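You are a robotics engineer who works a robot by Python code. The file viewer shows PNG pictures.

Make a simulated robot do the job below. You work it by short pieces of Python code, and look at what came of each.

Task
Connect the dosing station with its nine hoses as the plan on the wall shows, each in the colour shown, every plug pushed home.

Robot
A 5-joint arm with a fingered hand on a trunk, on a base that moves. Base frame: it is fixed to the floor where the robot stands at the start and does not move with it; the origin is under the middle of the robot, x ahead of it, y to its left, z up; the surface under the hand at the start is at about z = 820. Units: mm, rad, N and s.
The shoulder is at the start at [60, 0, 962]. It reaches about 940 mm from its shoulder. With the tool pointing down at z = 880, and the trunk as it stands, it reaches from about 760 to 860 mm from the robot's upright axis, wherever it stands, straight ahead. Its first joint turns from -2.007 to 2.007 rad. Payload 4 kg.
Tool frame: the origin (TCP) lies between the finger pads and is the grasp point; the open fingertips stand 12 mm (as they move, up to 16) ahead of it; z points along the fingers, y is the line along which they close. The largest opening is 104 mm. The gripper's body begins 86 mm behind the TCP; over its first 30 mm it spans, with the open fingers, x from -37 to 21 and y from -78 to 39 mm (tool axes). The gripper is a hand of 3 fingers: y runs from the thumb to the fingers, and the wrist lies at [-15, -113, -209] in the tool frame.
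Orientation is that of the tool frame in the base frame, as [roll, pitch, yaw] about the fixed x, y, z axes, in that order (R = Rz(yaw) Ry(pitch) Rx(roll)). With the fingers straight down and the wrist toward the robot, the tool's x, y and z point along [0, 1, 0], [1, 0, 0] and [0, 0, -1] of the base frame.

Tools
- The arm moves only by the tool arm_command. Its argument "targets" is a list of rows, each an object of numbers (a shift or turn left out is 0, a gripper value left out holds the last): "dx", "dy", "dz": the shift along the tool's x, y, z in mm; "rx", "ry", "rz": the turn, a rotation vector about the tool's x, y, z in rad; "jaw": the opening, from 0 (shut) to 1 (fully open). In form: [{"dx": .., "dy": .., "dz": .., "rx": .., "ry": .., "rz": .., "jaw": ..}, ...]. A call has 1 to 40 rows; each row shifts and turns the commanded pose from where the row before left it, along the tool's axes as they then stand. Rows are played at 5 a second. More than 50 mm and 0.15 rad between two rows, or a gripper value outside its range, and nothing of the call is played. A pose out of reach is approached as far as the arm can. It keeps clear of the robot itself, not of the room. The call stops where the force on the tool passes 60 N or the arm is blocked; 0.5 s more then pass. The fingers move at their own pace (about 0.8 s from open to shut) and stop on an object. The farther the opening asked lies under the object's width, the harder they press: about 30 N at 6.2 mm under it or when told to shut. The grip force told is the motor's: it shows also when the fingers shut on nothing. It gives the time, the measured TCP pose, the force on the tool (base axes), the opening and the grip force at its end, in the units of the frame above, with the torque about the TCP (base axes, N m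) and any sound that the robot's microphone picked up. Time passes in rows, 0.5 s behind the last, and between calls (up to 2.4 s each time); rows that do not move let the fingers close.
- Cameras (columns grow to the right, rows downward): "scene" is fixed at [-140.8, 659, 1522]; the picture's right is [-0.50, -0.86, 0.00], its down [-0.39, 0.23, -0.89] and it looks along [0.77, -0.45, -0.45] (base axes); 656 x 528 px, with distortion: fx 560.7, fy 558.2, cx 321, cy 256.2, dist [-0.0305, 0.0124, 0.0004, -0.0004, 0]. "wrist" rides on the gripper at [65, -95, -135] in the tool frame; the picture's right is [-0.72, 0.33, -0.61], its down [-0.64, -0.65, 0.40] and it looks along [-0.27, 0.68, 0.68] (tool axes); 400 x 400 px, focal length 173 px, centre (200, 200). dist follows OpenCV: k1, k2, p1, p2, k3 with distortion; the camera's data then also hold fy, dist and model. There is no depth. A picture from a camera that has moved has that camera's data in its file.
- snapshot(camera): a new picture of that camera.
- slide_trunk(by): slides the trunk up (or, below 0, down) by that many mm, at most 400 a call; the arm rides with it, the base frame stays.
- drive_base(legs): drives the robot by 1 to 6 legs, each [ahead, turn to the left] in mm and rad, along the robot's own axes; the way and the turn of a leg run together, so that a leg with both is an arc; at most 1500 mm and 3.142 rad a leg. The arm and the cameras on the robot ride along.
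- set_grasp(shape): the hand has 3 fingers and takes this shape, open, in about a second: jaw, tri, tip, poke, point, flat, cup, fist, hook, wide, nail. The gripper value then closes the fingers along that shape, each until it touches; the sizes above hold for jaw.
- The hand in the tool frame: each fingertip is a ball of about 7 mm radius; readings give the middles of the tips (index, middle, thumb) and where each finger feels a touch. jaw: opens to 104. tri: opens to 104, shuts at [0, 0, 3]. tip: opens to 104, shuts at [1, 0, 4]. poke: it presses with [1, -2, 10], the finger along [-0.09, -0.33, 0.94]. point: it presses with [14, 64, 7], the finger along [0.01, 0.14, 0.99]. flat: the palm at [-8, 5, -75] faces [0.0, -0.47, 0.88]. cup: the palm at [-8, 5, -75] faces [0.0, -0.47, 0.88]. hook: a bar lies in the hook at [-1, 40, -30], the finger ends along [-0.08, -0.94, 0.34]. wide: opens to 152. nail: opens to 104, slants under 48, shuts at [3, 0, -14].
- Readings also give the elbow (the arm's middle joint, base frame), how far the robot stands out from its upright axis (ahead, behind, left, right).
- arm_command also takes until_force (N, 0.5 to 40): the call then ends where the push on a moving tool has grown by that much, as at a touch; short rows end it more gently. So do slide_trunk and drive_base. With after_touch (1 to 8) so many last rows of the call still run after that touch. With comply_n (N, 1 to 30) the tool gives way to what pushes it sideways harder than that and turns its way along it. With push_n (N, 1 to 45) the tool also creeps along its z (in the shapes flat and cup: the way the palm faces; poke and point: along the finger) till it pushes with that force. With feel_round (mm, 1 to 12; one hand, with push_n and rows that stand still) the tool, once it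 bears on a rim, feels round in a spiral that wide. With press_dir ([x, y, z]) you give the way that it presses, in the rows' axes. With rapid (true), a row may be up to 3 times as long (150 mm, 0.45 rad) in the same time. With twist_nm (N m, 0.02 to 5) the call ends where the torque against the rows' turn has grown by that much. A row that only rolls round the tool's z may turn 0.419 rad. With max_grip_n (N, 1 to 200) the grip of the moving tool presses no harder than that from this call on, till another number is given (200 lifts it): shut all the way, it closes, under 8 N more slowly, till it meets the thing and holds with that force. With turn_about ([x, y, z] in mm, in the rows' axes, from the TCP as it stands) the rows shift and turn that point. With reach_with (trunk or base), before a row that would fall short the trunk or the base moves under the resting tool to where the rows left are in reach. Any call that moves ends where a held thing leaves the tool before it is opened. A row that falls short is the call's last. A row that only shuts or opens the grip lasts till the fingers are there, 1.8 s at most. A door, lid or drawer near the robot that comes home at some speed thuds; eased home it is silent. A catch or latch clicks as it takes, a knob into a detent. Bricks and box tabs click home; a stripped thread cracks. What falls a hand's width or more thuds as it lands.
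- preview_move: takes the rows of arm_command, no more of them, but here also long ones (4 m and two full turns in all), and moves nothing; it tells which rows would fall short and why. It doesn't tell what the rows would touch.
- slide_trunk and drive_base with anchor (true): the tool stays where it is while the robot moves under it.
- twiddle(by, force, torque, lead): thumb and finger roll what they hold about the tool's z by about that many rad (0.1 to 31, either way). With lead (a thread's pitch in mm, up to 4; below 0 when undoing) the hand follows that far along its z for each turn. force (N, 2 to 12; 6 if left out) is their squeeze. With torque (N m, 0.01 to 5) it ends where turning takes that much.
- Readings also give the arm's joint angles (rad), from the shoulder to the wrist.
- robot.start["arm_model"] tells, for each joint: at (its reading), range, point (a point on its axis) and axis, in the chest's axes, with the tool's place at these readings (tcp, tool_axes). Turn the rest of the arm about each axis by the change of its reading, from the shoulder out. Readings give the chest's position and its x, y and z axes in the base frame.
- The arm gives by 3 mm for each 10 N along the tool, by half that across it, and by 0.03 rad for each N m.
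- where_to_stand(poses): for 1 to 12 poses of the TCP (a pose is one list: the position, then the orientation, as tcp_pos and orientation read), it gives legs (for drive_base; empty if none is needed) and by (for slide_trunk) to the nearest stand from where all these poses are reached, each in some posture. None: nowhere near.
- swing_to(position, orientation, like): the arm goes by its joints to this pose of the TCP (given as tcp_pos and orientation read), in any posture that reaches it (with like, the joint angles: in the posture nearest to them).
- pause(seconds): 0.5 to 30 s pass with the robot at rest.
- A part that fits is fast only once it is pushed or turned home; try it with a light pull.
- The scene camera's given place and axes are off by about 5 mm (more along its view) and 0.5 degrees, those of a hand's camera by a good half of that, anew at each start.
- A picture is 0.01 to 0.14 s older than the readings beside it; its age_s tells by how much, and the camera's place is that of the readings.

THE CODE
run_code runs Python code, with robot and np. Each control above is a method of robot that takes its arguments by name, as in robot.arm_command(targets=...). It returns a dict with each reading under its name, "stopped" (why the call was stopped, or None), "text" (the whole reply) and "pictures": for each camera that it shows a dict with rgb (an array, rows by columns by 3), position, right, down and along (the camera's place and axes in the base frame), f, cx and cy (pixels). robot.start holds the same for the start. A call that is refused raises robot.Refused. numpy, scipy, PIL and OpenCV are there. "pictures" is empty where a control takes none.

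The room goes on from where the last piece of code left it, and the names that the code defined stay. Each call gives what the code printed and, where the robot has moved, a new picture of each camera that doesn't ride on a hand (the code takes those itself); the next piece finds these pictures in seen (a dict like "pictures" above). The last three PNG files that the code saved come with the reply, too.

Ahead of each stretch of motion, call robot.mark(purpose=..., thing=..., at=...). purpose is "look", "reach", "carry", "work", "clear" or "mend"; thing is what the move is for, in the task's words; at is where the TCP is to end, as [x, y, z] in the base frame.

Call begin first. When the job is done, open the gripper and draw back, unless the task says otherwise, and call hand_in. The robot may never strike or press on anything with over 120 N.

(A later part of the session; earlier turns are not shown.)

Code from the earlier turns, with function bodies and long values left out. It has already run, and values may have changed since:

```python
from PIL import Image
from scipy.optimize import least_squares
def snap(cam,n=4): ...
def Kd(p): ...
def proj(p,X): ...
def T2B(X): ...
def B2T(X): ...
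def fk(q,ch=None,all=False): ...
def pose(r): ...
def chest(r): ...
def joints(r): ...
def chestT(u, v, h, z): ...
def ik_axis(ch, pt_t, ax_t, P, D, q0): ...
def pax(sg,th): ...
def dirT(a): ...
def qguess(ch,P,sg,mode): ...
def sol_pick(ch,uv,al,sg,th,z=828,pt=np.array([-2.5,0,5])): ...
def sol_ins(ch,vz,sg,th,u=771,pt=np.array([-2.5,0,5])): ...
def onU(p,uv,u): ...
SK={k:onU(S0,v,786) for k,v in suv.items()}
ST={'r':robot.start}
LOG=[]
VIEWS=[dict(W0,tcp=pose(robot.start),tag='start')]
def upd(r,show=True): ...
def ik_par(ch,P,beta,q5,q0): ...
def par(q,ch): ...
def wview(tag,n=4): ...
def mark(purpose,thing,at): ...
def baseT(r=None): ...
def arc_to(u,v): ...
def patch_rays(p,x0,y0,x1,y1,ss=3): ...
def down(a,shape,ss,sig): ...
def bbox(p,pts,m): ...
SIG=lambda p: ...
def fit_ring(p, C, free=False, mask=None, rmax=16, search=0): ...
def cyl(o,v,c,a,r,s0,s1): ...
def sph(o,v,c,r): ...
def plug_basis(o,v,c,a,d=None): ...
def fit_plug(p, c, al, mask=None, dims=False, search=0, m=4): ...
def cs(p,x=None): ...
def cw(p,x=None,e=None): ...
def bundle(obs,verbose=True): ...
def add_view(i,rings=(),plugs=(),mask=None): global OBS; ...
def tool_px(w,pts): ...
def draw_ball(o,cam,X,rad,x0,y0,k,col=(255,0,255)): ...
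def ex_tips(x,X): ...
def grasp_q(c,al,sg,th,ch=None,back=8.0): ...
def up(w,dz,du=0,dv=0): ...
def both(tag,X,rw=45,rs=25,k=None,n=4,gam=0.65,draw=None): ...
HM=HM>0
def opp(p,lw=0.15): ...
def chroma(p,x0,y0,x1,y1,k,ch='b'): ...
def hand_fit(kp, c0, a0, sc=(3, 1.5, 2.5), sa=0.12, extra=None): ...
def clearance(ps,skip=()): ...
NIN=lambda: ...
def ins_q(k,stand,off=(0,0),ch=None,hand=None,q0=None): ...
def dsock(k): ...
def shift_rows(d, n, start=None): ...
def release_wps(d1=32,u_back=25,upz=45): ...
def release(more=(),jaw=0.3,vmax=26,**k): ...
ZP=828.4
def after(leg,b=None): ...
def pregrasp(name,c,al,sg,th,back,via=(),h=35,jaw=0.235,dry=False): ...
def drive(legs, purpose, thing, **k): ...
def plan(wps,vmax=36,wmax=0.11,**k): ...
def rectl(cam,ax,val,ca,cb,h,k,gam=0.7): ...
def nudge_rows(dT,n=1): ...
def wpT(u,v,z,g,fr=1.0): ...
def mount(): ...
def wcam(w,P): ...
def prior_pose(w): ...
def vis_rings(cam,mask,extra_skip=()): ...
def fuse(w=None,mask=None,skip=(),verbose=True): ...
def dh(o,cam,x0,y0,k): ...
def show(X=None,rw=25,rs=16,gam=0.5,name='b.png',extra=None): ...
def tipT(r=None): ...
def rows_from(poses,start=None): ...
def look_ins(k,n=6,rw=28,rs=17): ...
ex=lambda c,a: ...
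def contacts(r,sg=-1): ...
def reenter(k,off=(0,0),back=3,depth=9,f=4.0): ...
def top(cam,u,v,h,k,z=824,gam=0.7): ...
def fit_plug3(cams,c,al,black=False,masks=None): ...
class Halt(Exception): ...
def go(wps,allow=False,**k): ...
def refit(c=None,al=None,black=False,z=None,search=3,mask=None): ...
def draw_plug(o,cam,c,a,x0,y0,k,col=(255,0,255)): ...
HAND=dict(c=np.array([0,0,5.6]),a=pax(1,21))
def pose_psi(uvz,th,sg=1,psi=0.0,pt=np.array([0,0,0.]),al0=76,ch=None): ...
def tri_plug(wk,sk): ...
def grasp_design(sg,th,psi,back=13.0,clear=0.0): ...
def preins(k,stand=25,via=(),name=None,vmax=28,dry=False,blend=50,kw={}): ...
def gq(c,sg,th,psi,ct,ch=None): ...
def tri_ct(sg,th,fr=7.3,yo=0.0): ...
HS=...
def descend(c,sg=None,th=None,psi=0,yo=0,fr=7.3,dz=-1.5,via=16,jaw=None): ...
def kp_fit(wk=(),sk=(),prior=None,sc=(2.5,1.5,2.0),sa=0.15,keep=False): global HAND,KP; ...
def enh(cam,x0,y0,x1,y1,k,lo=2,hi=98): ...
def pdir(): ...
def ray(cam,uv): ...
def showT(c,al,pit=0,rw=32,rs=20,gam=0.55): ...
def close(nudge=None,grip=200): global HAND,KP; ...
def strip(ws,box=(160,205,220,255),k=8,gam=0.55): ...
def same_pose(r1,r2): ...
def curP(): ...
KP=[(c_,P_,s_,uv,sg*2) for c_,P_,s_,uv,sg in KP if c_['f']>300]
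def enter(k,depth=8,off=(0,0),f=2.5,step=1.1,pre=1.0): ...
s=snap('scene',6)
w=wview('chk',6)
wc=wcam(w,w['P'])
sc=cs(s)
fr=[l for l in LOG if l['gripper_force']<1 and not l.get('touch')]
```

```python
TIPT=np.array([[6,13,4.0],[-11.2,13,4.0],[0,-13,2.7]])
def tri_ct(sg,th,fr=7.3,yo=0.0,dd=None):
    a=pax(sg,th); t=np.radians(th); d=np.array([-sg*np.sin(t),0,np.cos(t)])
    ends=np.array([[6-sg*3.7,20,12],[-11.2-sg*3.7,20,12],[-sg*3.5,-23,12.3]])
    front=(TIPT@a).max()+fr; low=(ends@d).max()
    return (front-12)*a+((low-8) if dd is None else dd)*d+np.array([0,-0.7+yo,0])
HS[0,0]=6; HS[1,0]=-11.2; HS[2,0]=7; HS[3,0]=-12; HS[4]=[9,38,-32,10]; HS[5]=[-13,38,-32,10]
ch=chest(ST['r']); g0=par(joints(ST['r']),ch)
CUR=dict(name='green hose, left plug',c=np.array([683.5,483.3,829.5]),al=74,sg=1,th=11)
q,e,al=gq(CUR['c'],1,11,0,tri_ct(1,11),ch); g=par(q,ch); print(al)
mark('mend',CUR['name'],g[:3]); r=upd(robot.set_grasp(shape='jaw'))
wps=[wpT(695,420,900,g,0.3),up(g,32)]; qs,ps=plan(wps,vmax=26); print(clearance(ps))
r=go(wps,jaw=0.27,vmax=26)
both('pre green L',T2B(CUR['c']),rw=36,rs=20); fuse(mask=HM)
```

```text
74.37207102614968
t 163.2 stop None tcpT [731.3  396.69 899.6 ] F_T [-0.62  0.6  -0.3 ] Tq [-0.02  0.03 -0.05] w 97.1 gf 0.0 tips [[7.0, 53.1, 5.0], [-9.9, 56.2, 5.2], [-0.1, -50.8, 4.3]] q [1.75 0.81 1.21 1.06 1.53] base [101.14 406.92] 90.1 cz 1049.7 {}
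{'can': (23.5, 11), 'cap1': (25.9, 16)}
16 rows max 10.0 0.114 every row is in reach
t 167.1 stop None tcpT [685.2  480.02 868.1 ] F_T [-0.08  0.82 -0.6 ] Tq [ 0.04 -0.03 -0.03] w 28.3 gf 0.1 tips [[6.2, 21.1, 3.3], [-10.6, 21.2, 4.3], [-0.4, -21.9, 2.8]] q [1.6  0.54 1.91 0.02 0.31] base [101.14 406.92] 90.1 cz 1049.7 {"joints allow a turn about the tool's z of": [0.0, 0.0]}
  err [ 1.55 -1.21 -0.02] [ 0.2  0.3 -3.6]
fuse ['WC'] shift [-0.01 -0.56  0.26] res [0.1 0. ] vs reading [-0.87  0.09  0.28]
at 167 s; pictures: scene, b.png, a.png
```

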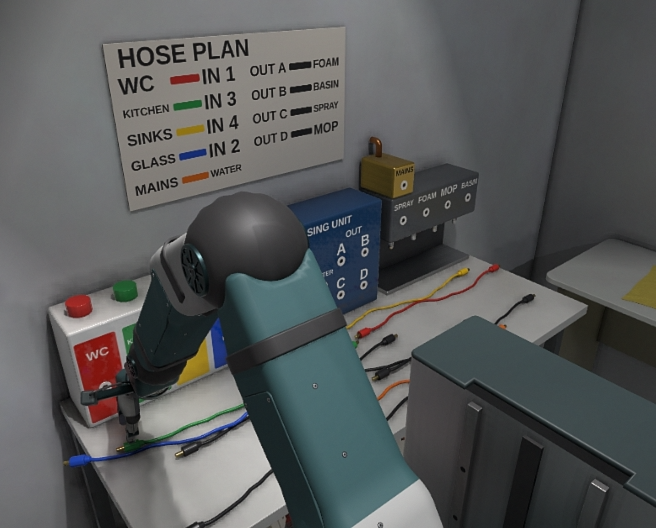

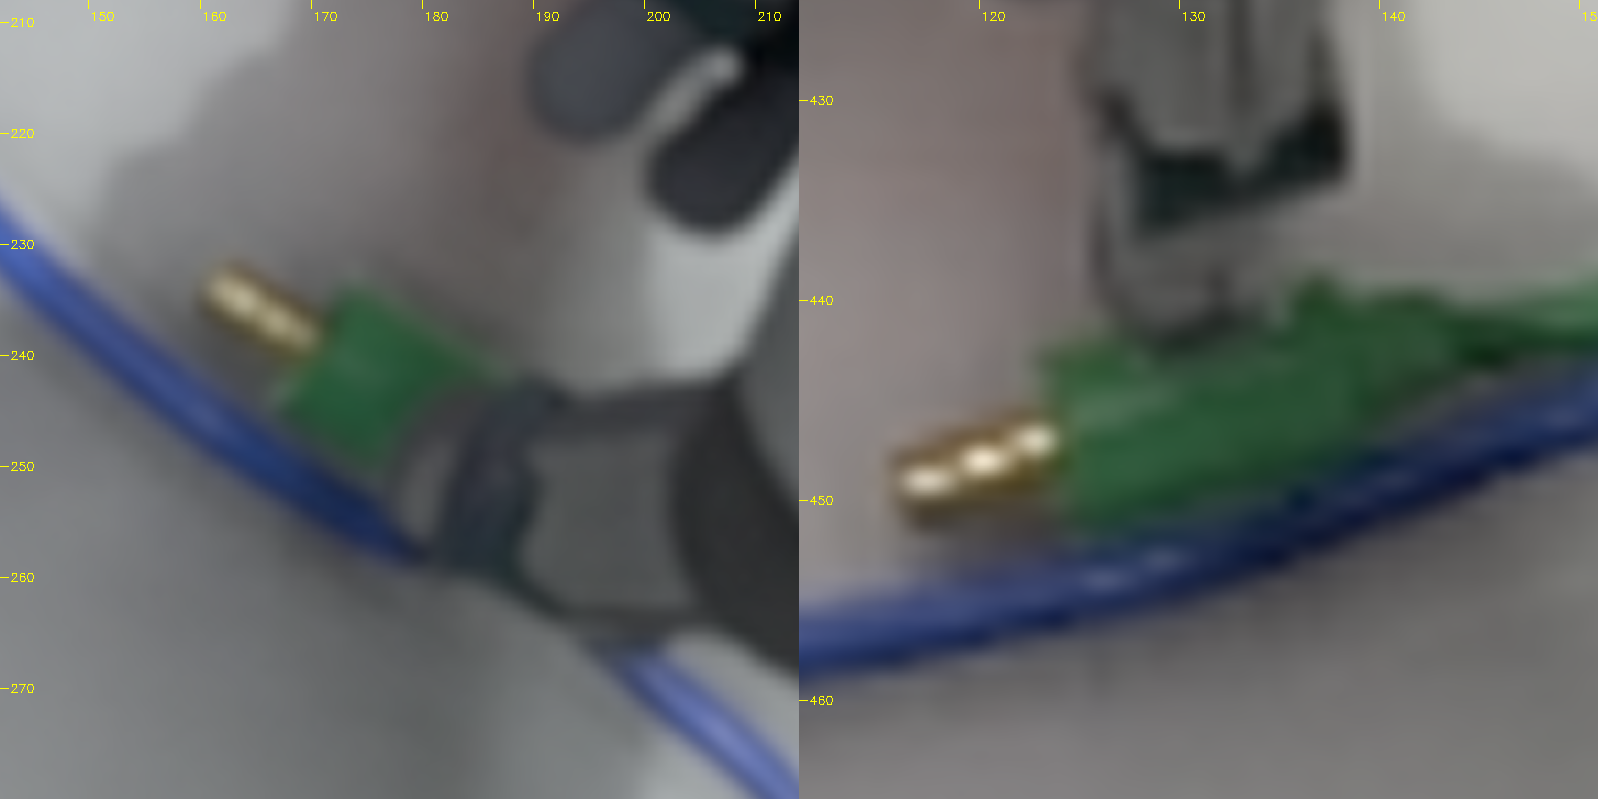

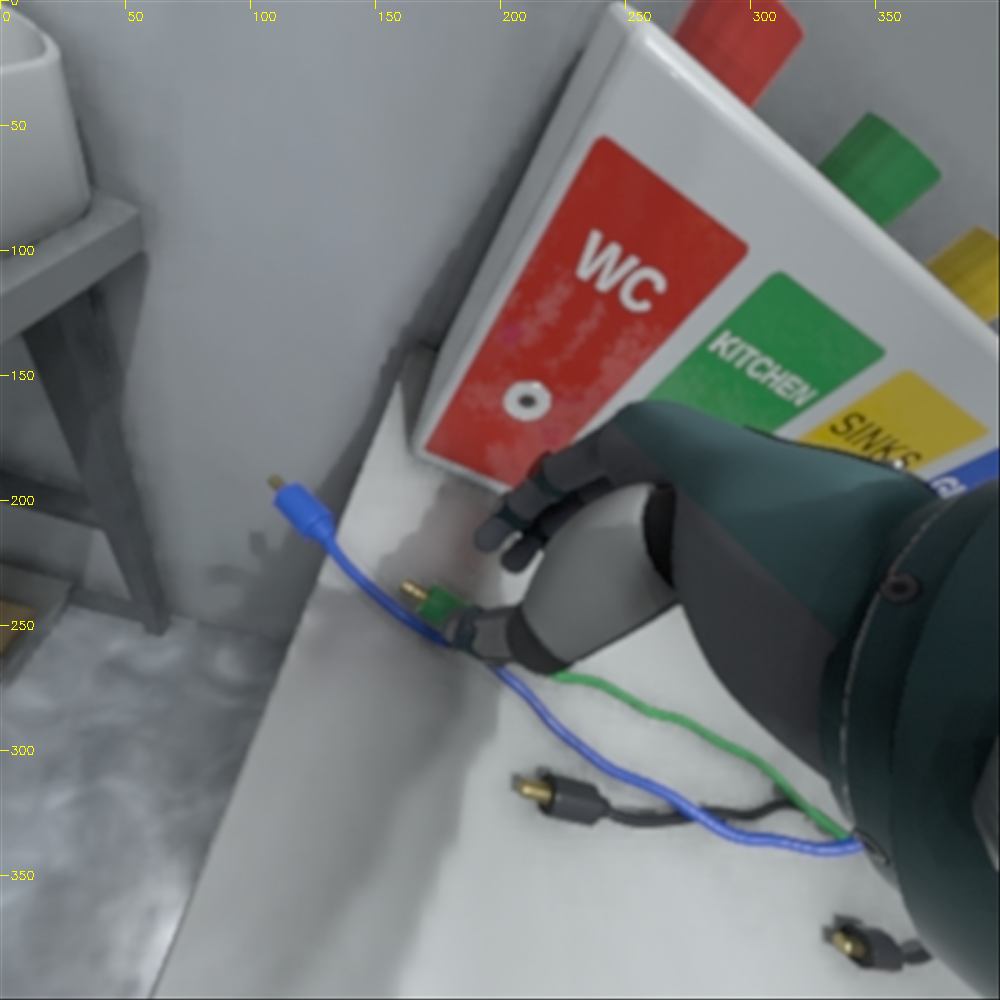

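```python
def tri_plug2(obs,c0,al0,zs=3,ps_=0.15):
    def un(x): return x[:3],np.array([np.cos(x[4])*np.cos(x[3]),np.cos(x[4])*np.sin(x[3]),np.sin(x[4])])
    def f(x):
        c,a=un(x); return np.concatenate([(proj(cam,T2B(c+s_*a))[0]-uv)/sg for cam,ks in obs for s_,uv,sg in ks]+[[(x[2]-ZP)/zs,x[4]/ps_]])
    s_=least_squares(f,np.r_[c0,np.radians(al0),0]); x=s_.x; print('plug',x[:3],np.degrees(x[3:]),s_.fun.round(1)); return x[:3],np.degrees(x[3]),np.degrees(x[4])
w0=VIEWS[-2]; wc0=wcam(w0,w0['P'])
c,al,pit=tri_plug2([(wcam(ST['W'],curP()),[(24.3,(160.8,233.4),0.4),(12,(170.3,239.3),0.5)]),(cs(ST['S']),[(24.3,(115.8,449.5),0.3),(12,(123.8,447),0.4),(-12,(138,443.3),0.5)]),(wc0,[(24.3,(165.3,301.6),0.6),(0,proj(wc0,T2B([682.86,484.74,828.4]))[0],0.4)])],CUR['c'],74)
showT(c,al,pit)
```

```text
plug [682.83 483.11 829.82] [75.01  0.81] [ 0.  -0.5 -1.3 -1.4 -0.9 -0.  -1.2  0.7  0.7 -0.7  2.  -0.7  1.9 -1.2  0.5  0.1]
at 167 s; pictures: b.png
```

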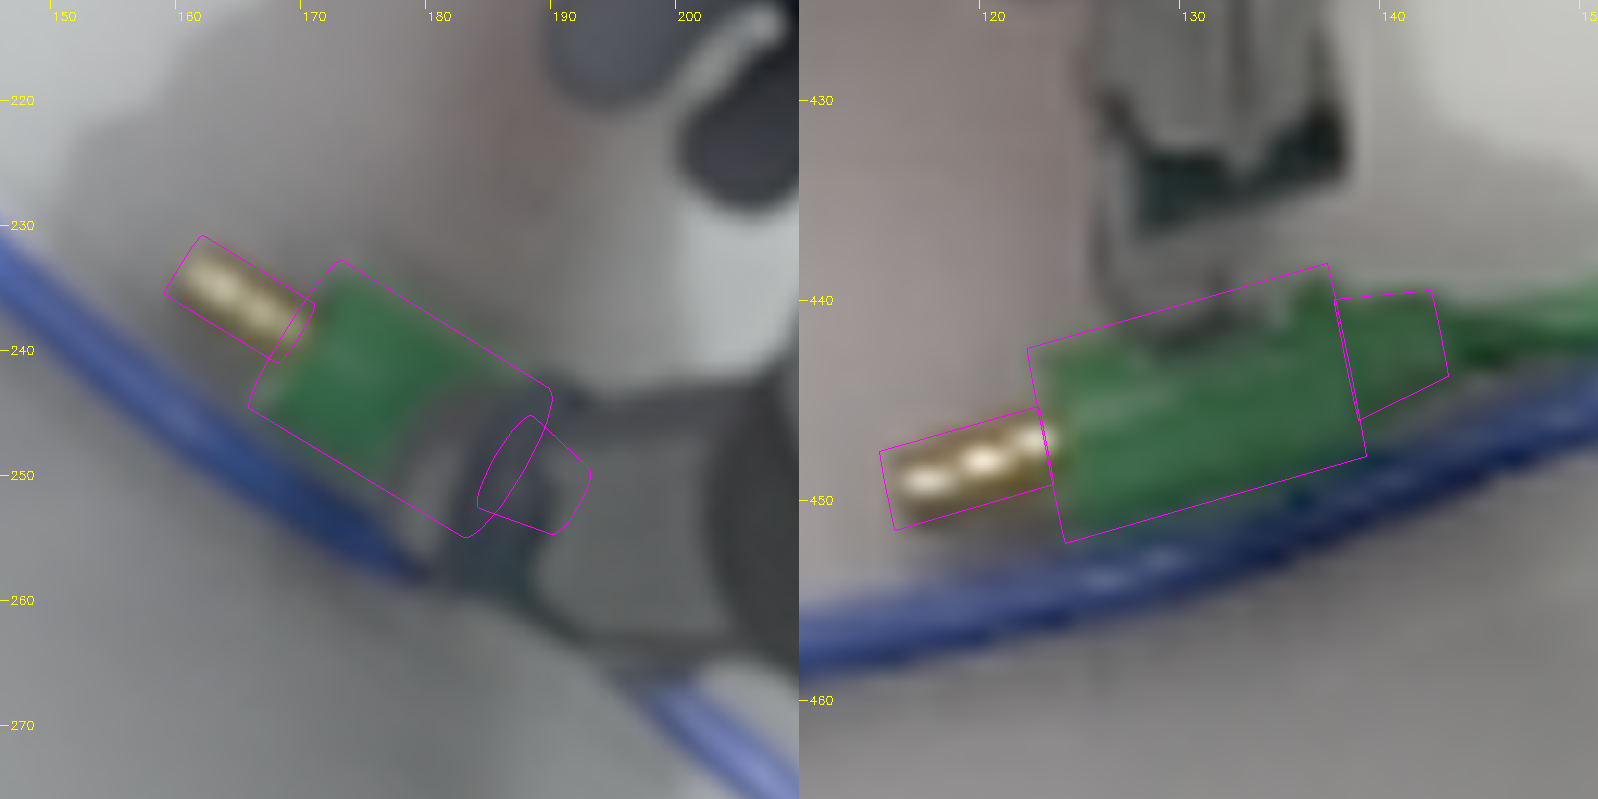

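```python
r=descend([682.8,482.7],sg=1,th=11,yo=0.5,fr=7.3,dz=0.0)
both('down green L',T2B(CUR['c']),rw=35,rs=20); p,R=fuse(mask=HM); print('plug in tool',R.T@(T2B([682.8,482.7,829.5])-p),'want',CUR['ct'])
```

```text
yaw 74.3 ct [ 0.65 -0.2   6.87]
7 rows max 6.5 0.002 every row is in reach
t 169.1 stop None tcpT [683.14 481.05 835.2 ] F_T [-0.31 -0.05  0.3 ] Tq [-0.02  0.    0.02] w 28.3 gf 0.0 tips [[6.2, 21.1, 3.3], [-10.6, 21.2, 4.3], [-0.4, -21.9, 2.8]] q [ 1.6   0.61  1.92 -0.06  0.31] base [101.14 406.92] 90.1 cz 1049.7 {"joints allow a turn about the tool's z of": [0.0, 0.0]}
  err [0.67 0.29 0.78] [ 2.5 -2.3  1.9]
tips T [705.27 481.86 833.2  701.   466.15 828.96 662.08 487.07 832.34]
fuse ['WC'] shift [-0.25 -0.85  0.01] res [0.1 0.1] vs reading [-1.1   0.1  -0.43]
plug in tool [0.65 0.31 5.5 ] want [ 0.65 -0.7   6.87]
at 169 s; pictures: scene, b.png, a.png
```

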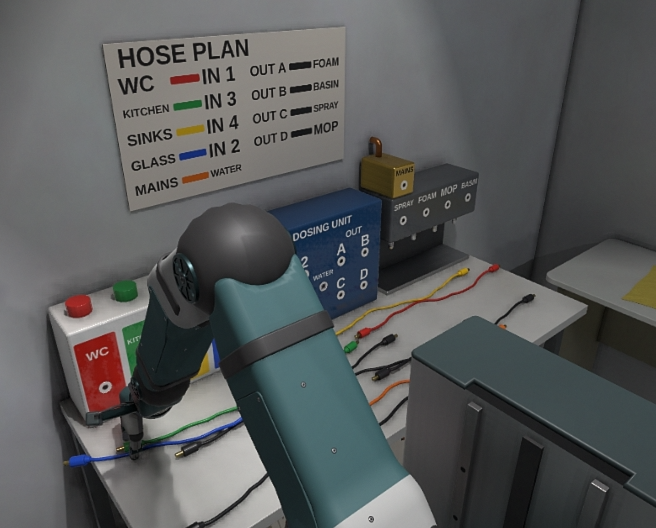

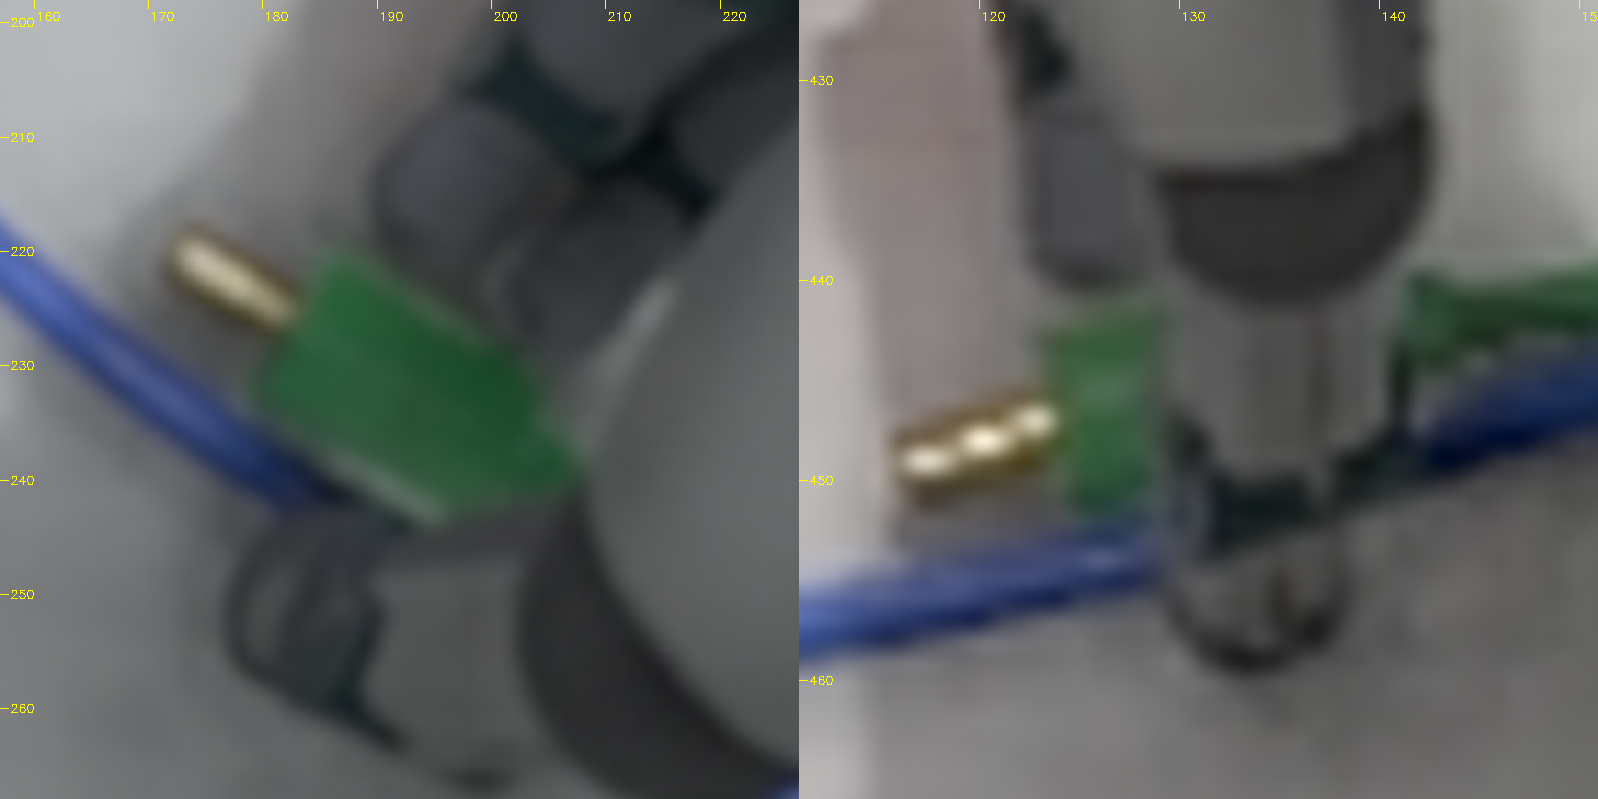

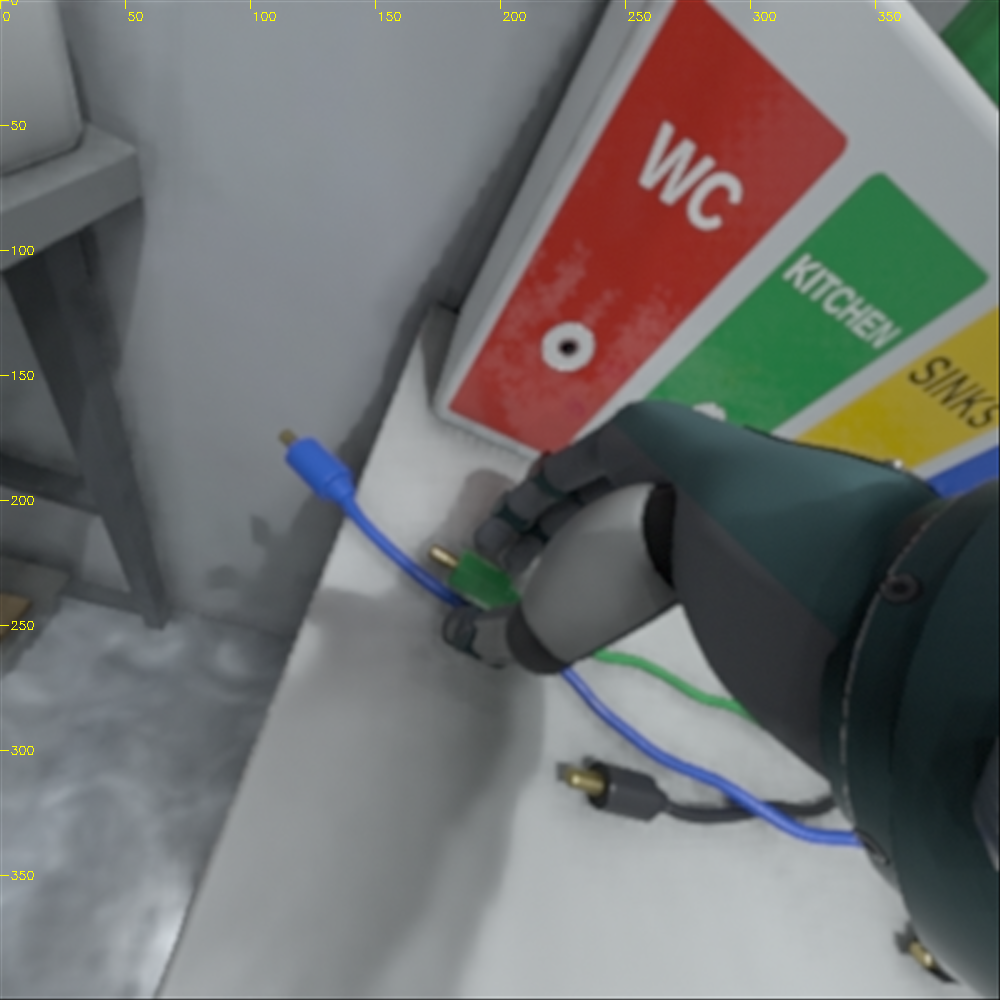

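```python
r=close(nudge=[0,0,-1.0],grip=16)
both('closed green L',T2B(CUR['c']),n=6); fuse(); show()
```

```text
t 170.9 stop None tcpT [681.32 481.74 834.7 ] F_T [-1.21 -0.62  2.3 ] Tq [0.03 0.04 0.01] w 11.0 gf 15.7 tips [[5.8, 13.5, 4.2], [-10.7, 14.4, 2.7], [0.1, -12.6, 2.9]] q [ 1.6   0.61  1.92 -0.06  0.31] base [101.14 406.92] 90.1 cz 1049.7 {'mean force': [-0.75, 0.39, 2.74], 'touch': [[6.0, 9.5, 3.6], [-11.0, 9.2, 4.6], [-0.6, -7.1, 2.9]], "joints allow a turn about the tool's z of": [0.0, 0.0]}
tips T [696.07 484.38 831.69 692.52 468.27 829.98 669.35 485.75 831.88]
fuse ['WC'] shift [-0.16 -0.44 -0.02] res [0.1 0.1] vs reading [ 0.46 -0.99 -0.33]
at 171 s; pictures: scene, a.png, b.png
```

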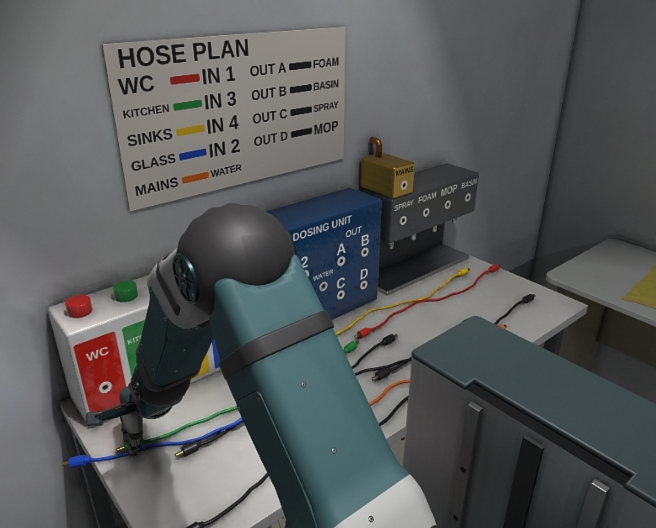

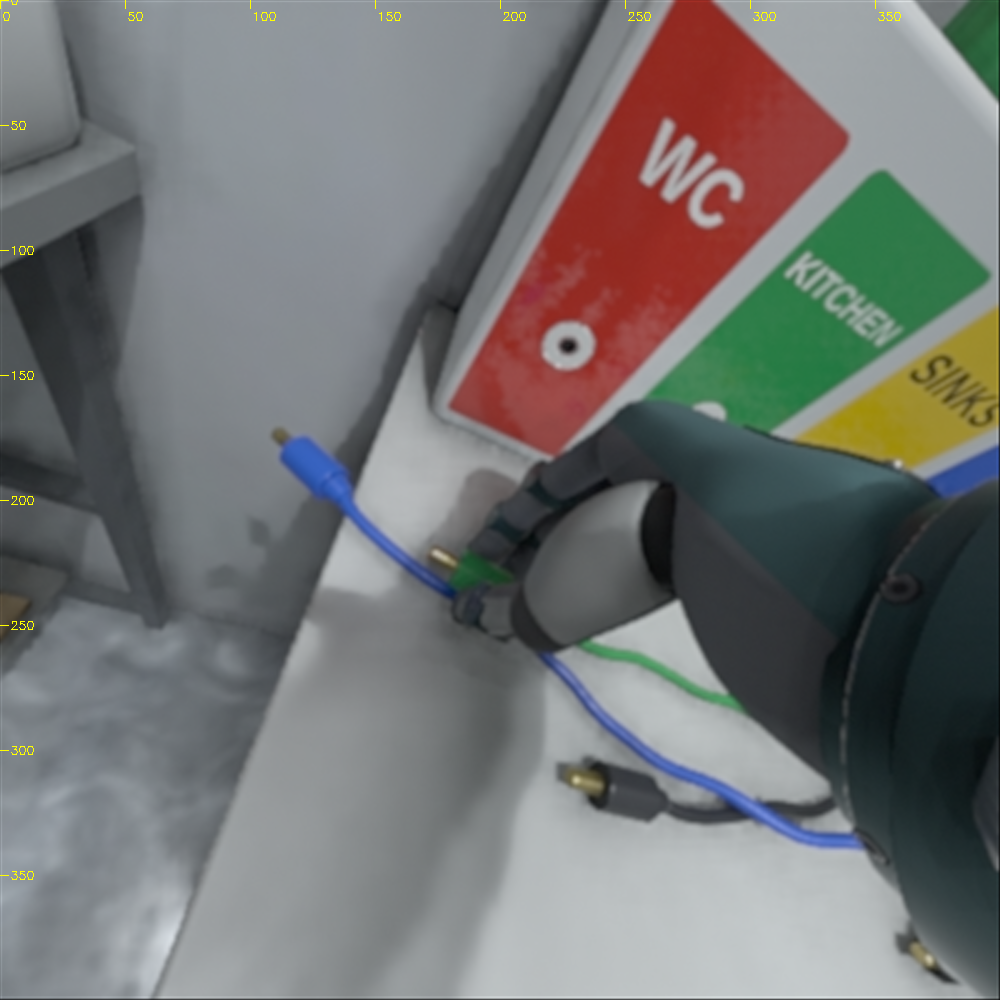

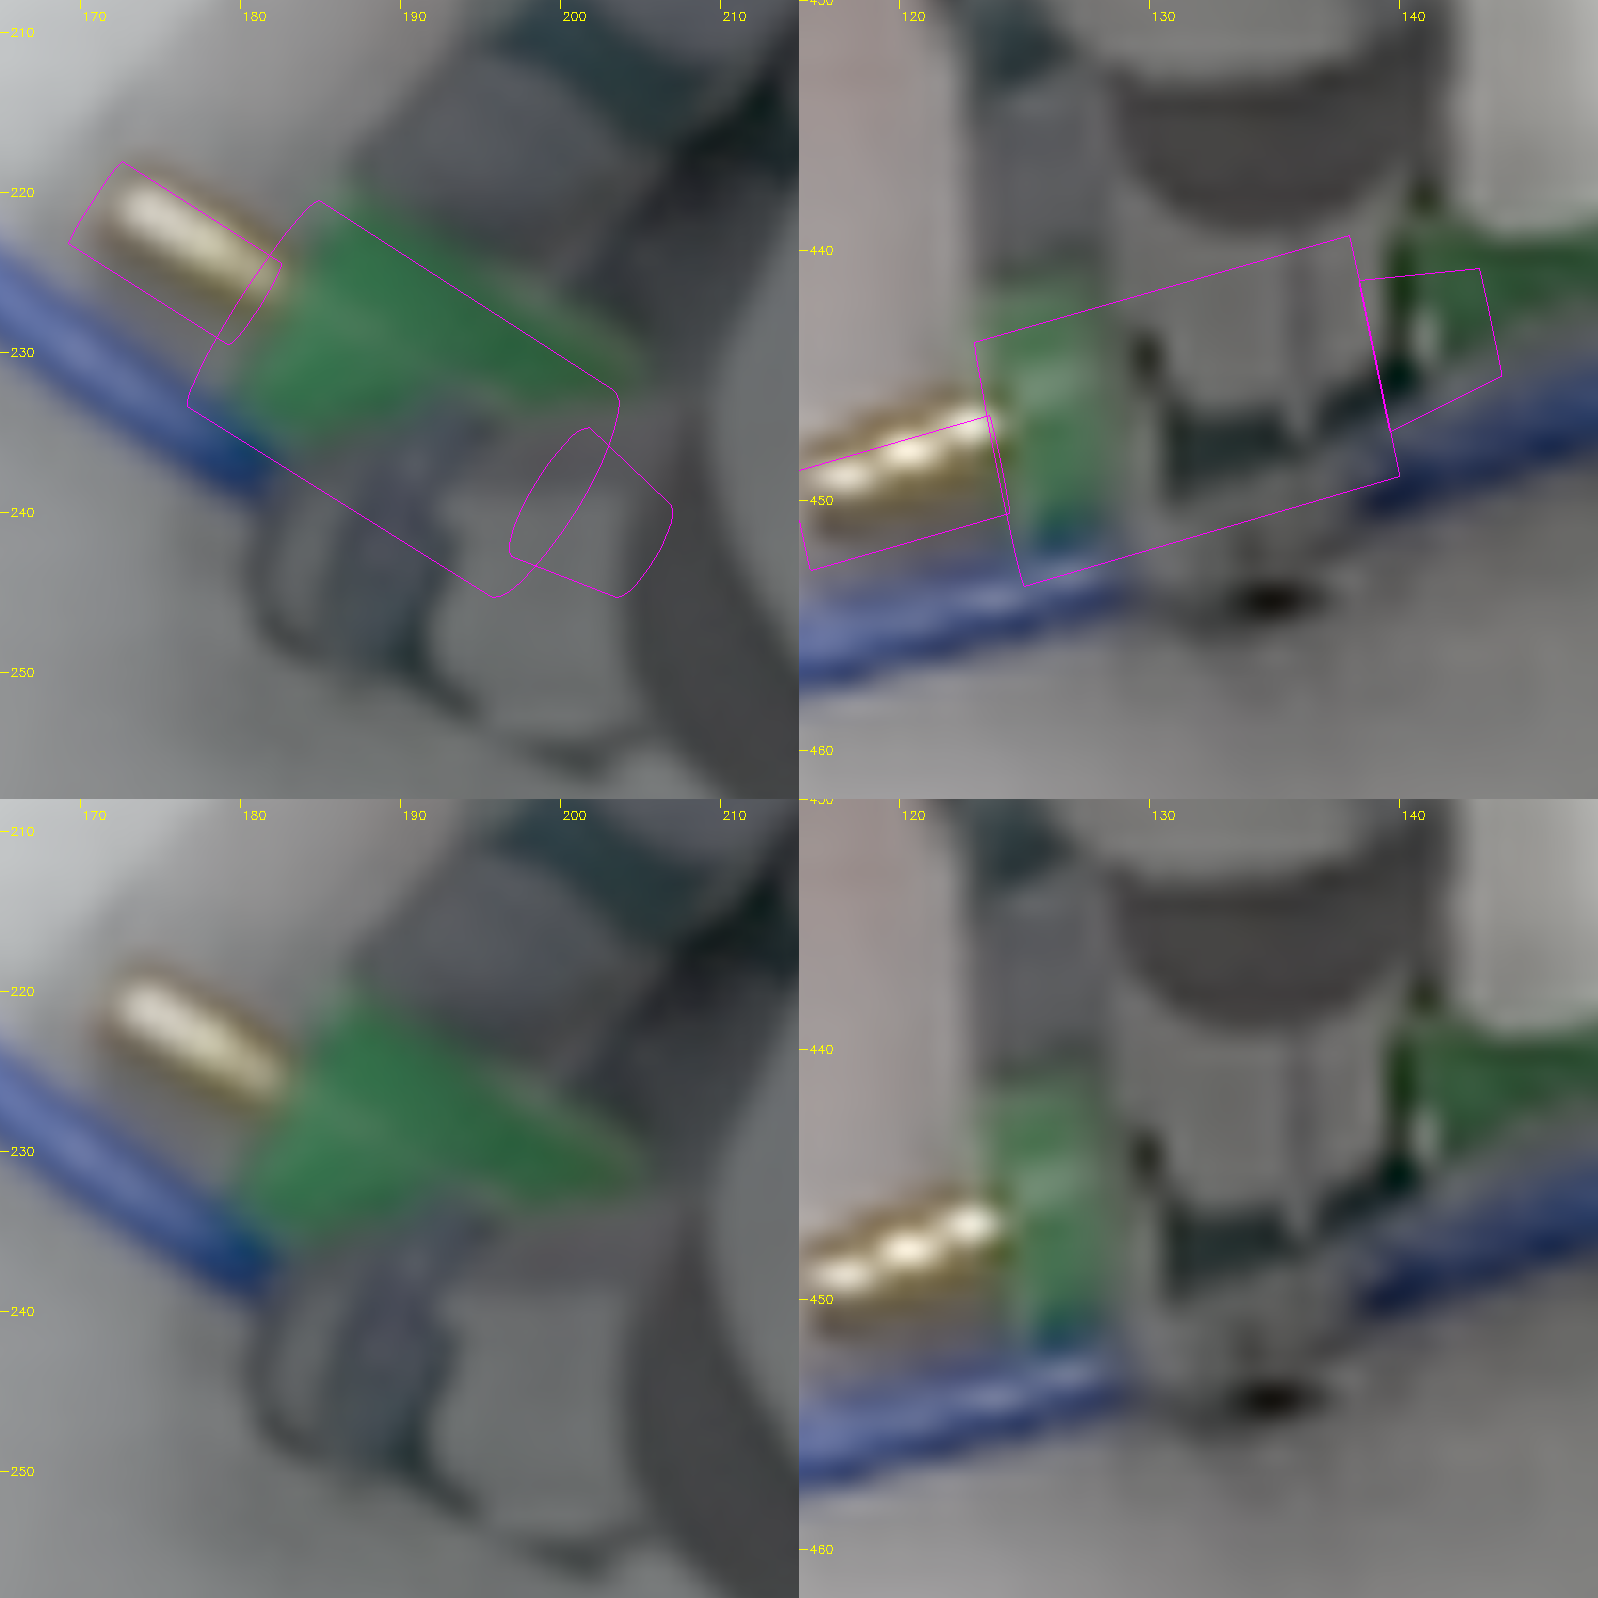

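```python
kp_fit(wk=[(24.3,(172.0,220.5),0.4),(12,(182.7,226.3),0.5)],sk=[(24.3,(116.3,449.6),0.3),(12,(124,447),0.5),(-19.5,(144,440.8),0.7)])
ch=chest(ST['r']); g0=par(joints(ST['r']),ch); gI=par(ins_q('KITCHEN',14),ch); w1=ST['W']
mark('carry','green hose, left plug to KITCHEN',gI[:3])
r=go([up(g0,25,2,-4)],vmax=10,ease=2)
p,R=pose(r); both('lift',p+R@HAND['c'],n=6); fuse(); show()
```

```text
c [0.55 0.16 4.35] a [ 0.98 -0.08  0.16] theta 9.3 yaw -4.4 tip [26.13 -1.83  8.56] res [ 0.7 -0.1 -0.6 -0.2  0.2  0.3  0.2  0.4 -0.6  0.2  0.2] sd [0.29 0.64 0.87 0.06 0.06]
tips in plug axes (s,y,out): [[4.1, 13.7, -1.0], [-12.4, 13.3, 0.2], [0.3, -12.8, -1.4]]
5 rows max 7.9 0.002 every row is in reach
t 172.2 stop None tcpT [683.39 477.47 856.9 ] F_T [ 0.09  0.59 -0.2 ] Tq [0.02 0.03 0.02] w 11.0 gf 16.1 tips [[6.1, 13.9, 3.5], [-10.7, 14.4, 2.7], [0.1, -12.6, 2.9]] q [ 1.6   0.56  1.91 -0.01  0.31] base [101.14 406.92] 90.1 cz 1049.7 {'touch': [[6.2, 8.7, 3.8], [-9.8, 10.4, 4.4], [0.0, -7.5, 3.6]], "joints allow a turn about the tool's z of": [0.0, 0.0]}
  err [-0.59  0.36 -1.98] [-0.2 -0.7  1.8]
fuse ['WC'] shift [ 0.15 -0.51  0.56] res [ 0.1 -0. ] vs reading [ 0.81 -0.47  0.72]
at 172 s; pictures: scene, a.png, b.png
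```

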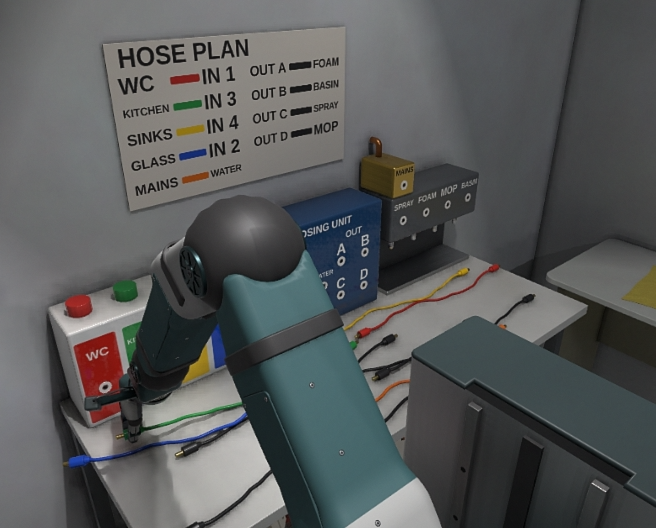

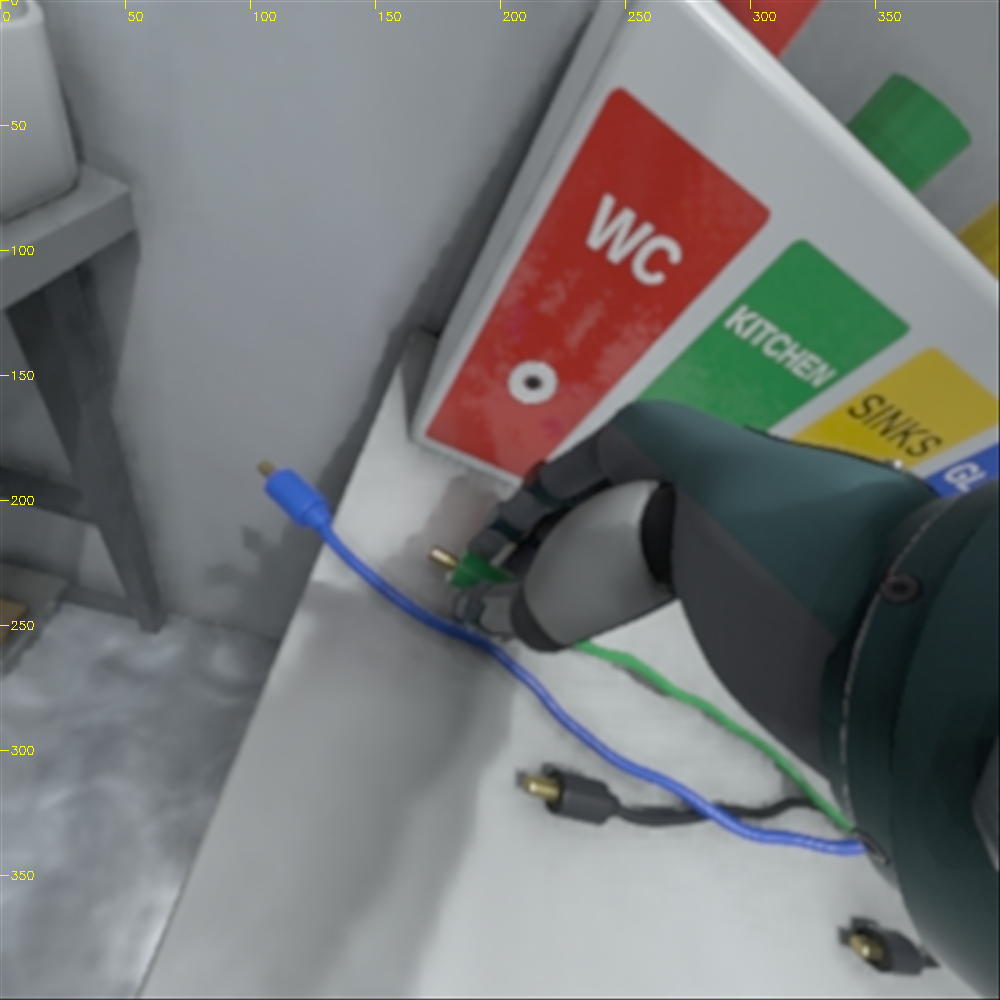

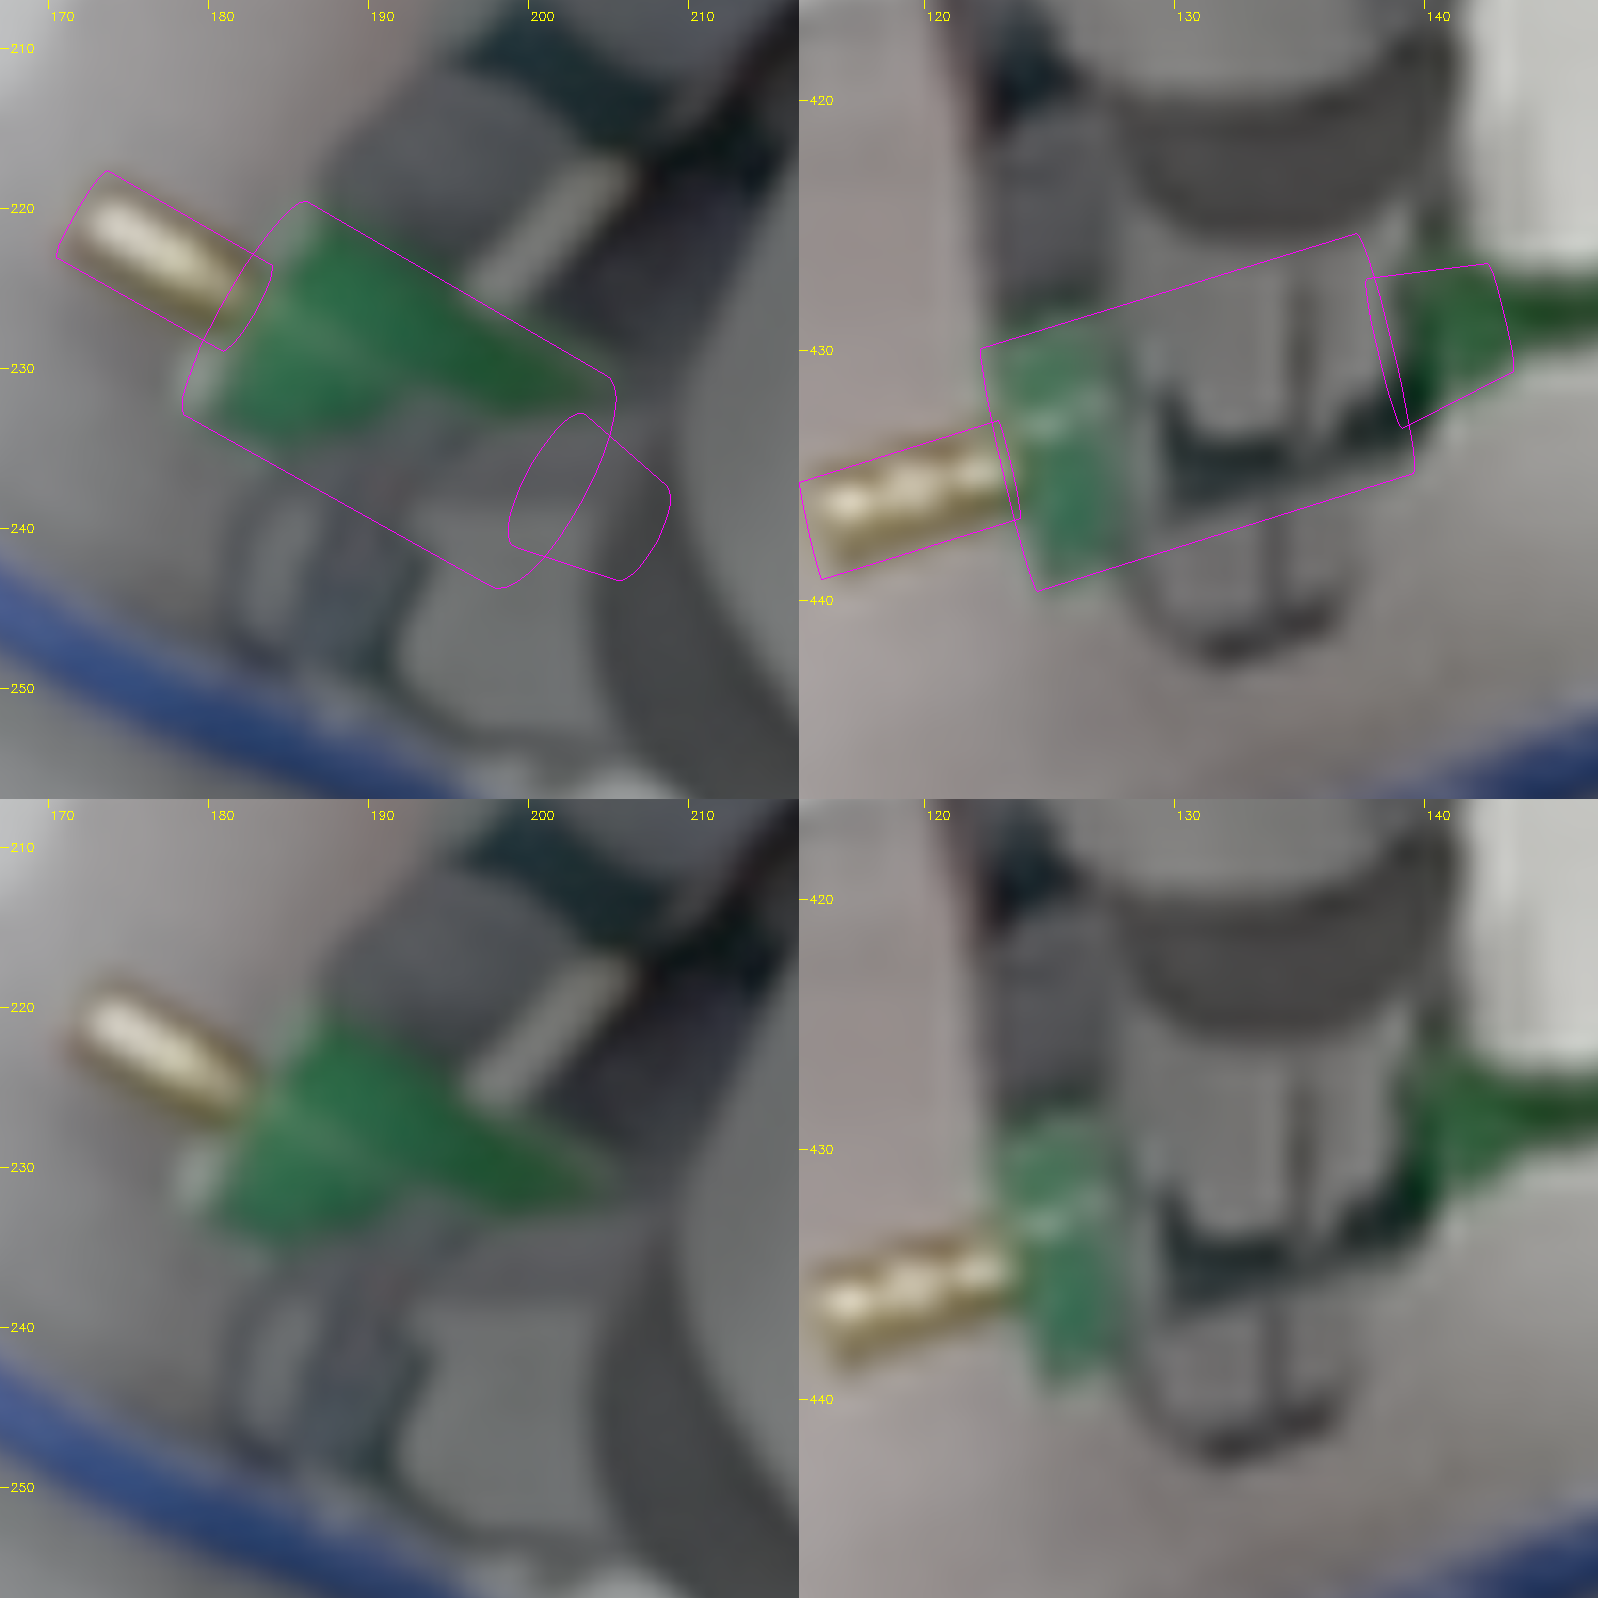

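```python
kp_fit(wk=[(24.3,(172.0,220.4),0.4),(12,(182.7,226.2),0.5)],sk=[(24.3,(116.0,436.9),0.3),(12,(123.7,434.8),0.5),(-19.5,(143.5,428.8),0.6)],keep=True)
via=[lambda g:wpT(700,430,893,g,0.7)]
r=preins('KITCHEN',14,via=via,blend=25)
```

```text
c [0.41 0.3  4.41] a [ 0.98 -0.08  0.16] theta 9.1 yaw -4.7 tip [26.   -1.81  8.5 ] res [ 1.  -0.  -0.4 -0.2  0.5  0.1  0.4  0.3 -0.5  0.2  1.   0.2 -0.4  0.  -1.1  0.8 -0.4 -0.2 -0.7 -0.3  0.3] sd [0.21 0.62 0.74 0.04 0.05]
tips in plug axes (s,y,out): [[4.4, 14.0, -1.8], [-12.3, 13.1, 0.1], [0.5, -12.9, -1.4]]
[1.74 0.79 1.26 1.02 1.57] [728.58 400.09 899.32]
16 clear {'can': (25.8, 11), 'cap1': (25.3, 16)} home {'can': (-2.2, 11), 'cap1': (20.4, 16)}
16 rows max 10.0 0.114 every row is in reach
t 175.9 stop None tcpT [726.1  401.04 900.4 ] F_T [-0.24 -0.87  0.4 ] Tq [ 0.01 -0.03  0.03] w 11.0 gf 16.1 tips [[6.7, 14.6, 4.3], [-10.9, 15.2, 3.8], [-0.7, -11.2, 2.5]] q [1.74 0.78 1.27 1.01 1.57] base [101.14 406.92] 90.1 cz 1049.7 {'touch': [[5.9, 8.5, 5.0], [-8.7, 11.8, 4.4], [-0.5, -6.1, 2.7]], "joints allow a turn about the tool's z of": [0.175, -0.175]}
  err [-2.48  0.95  1.08] [-0.6 -3.  -2.6]
(array([753.2 , 403.08, 896.82]), array([-0.48,  0.17])) [769.67 402.12 895.66]
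fuse [] shift [0. 0. 0.] res [] vs reading [ 0.54 -0.07 -0.18]
tip-socket [-15.92   0.88   0.98] [-0.49  0.16]
at 177 s; pictures: scene, a.png, b.png
```

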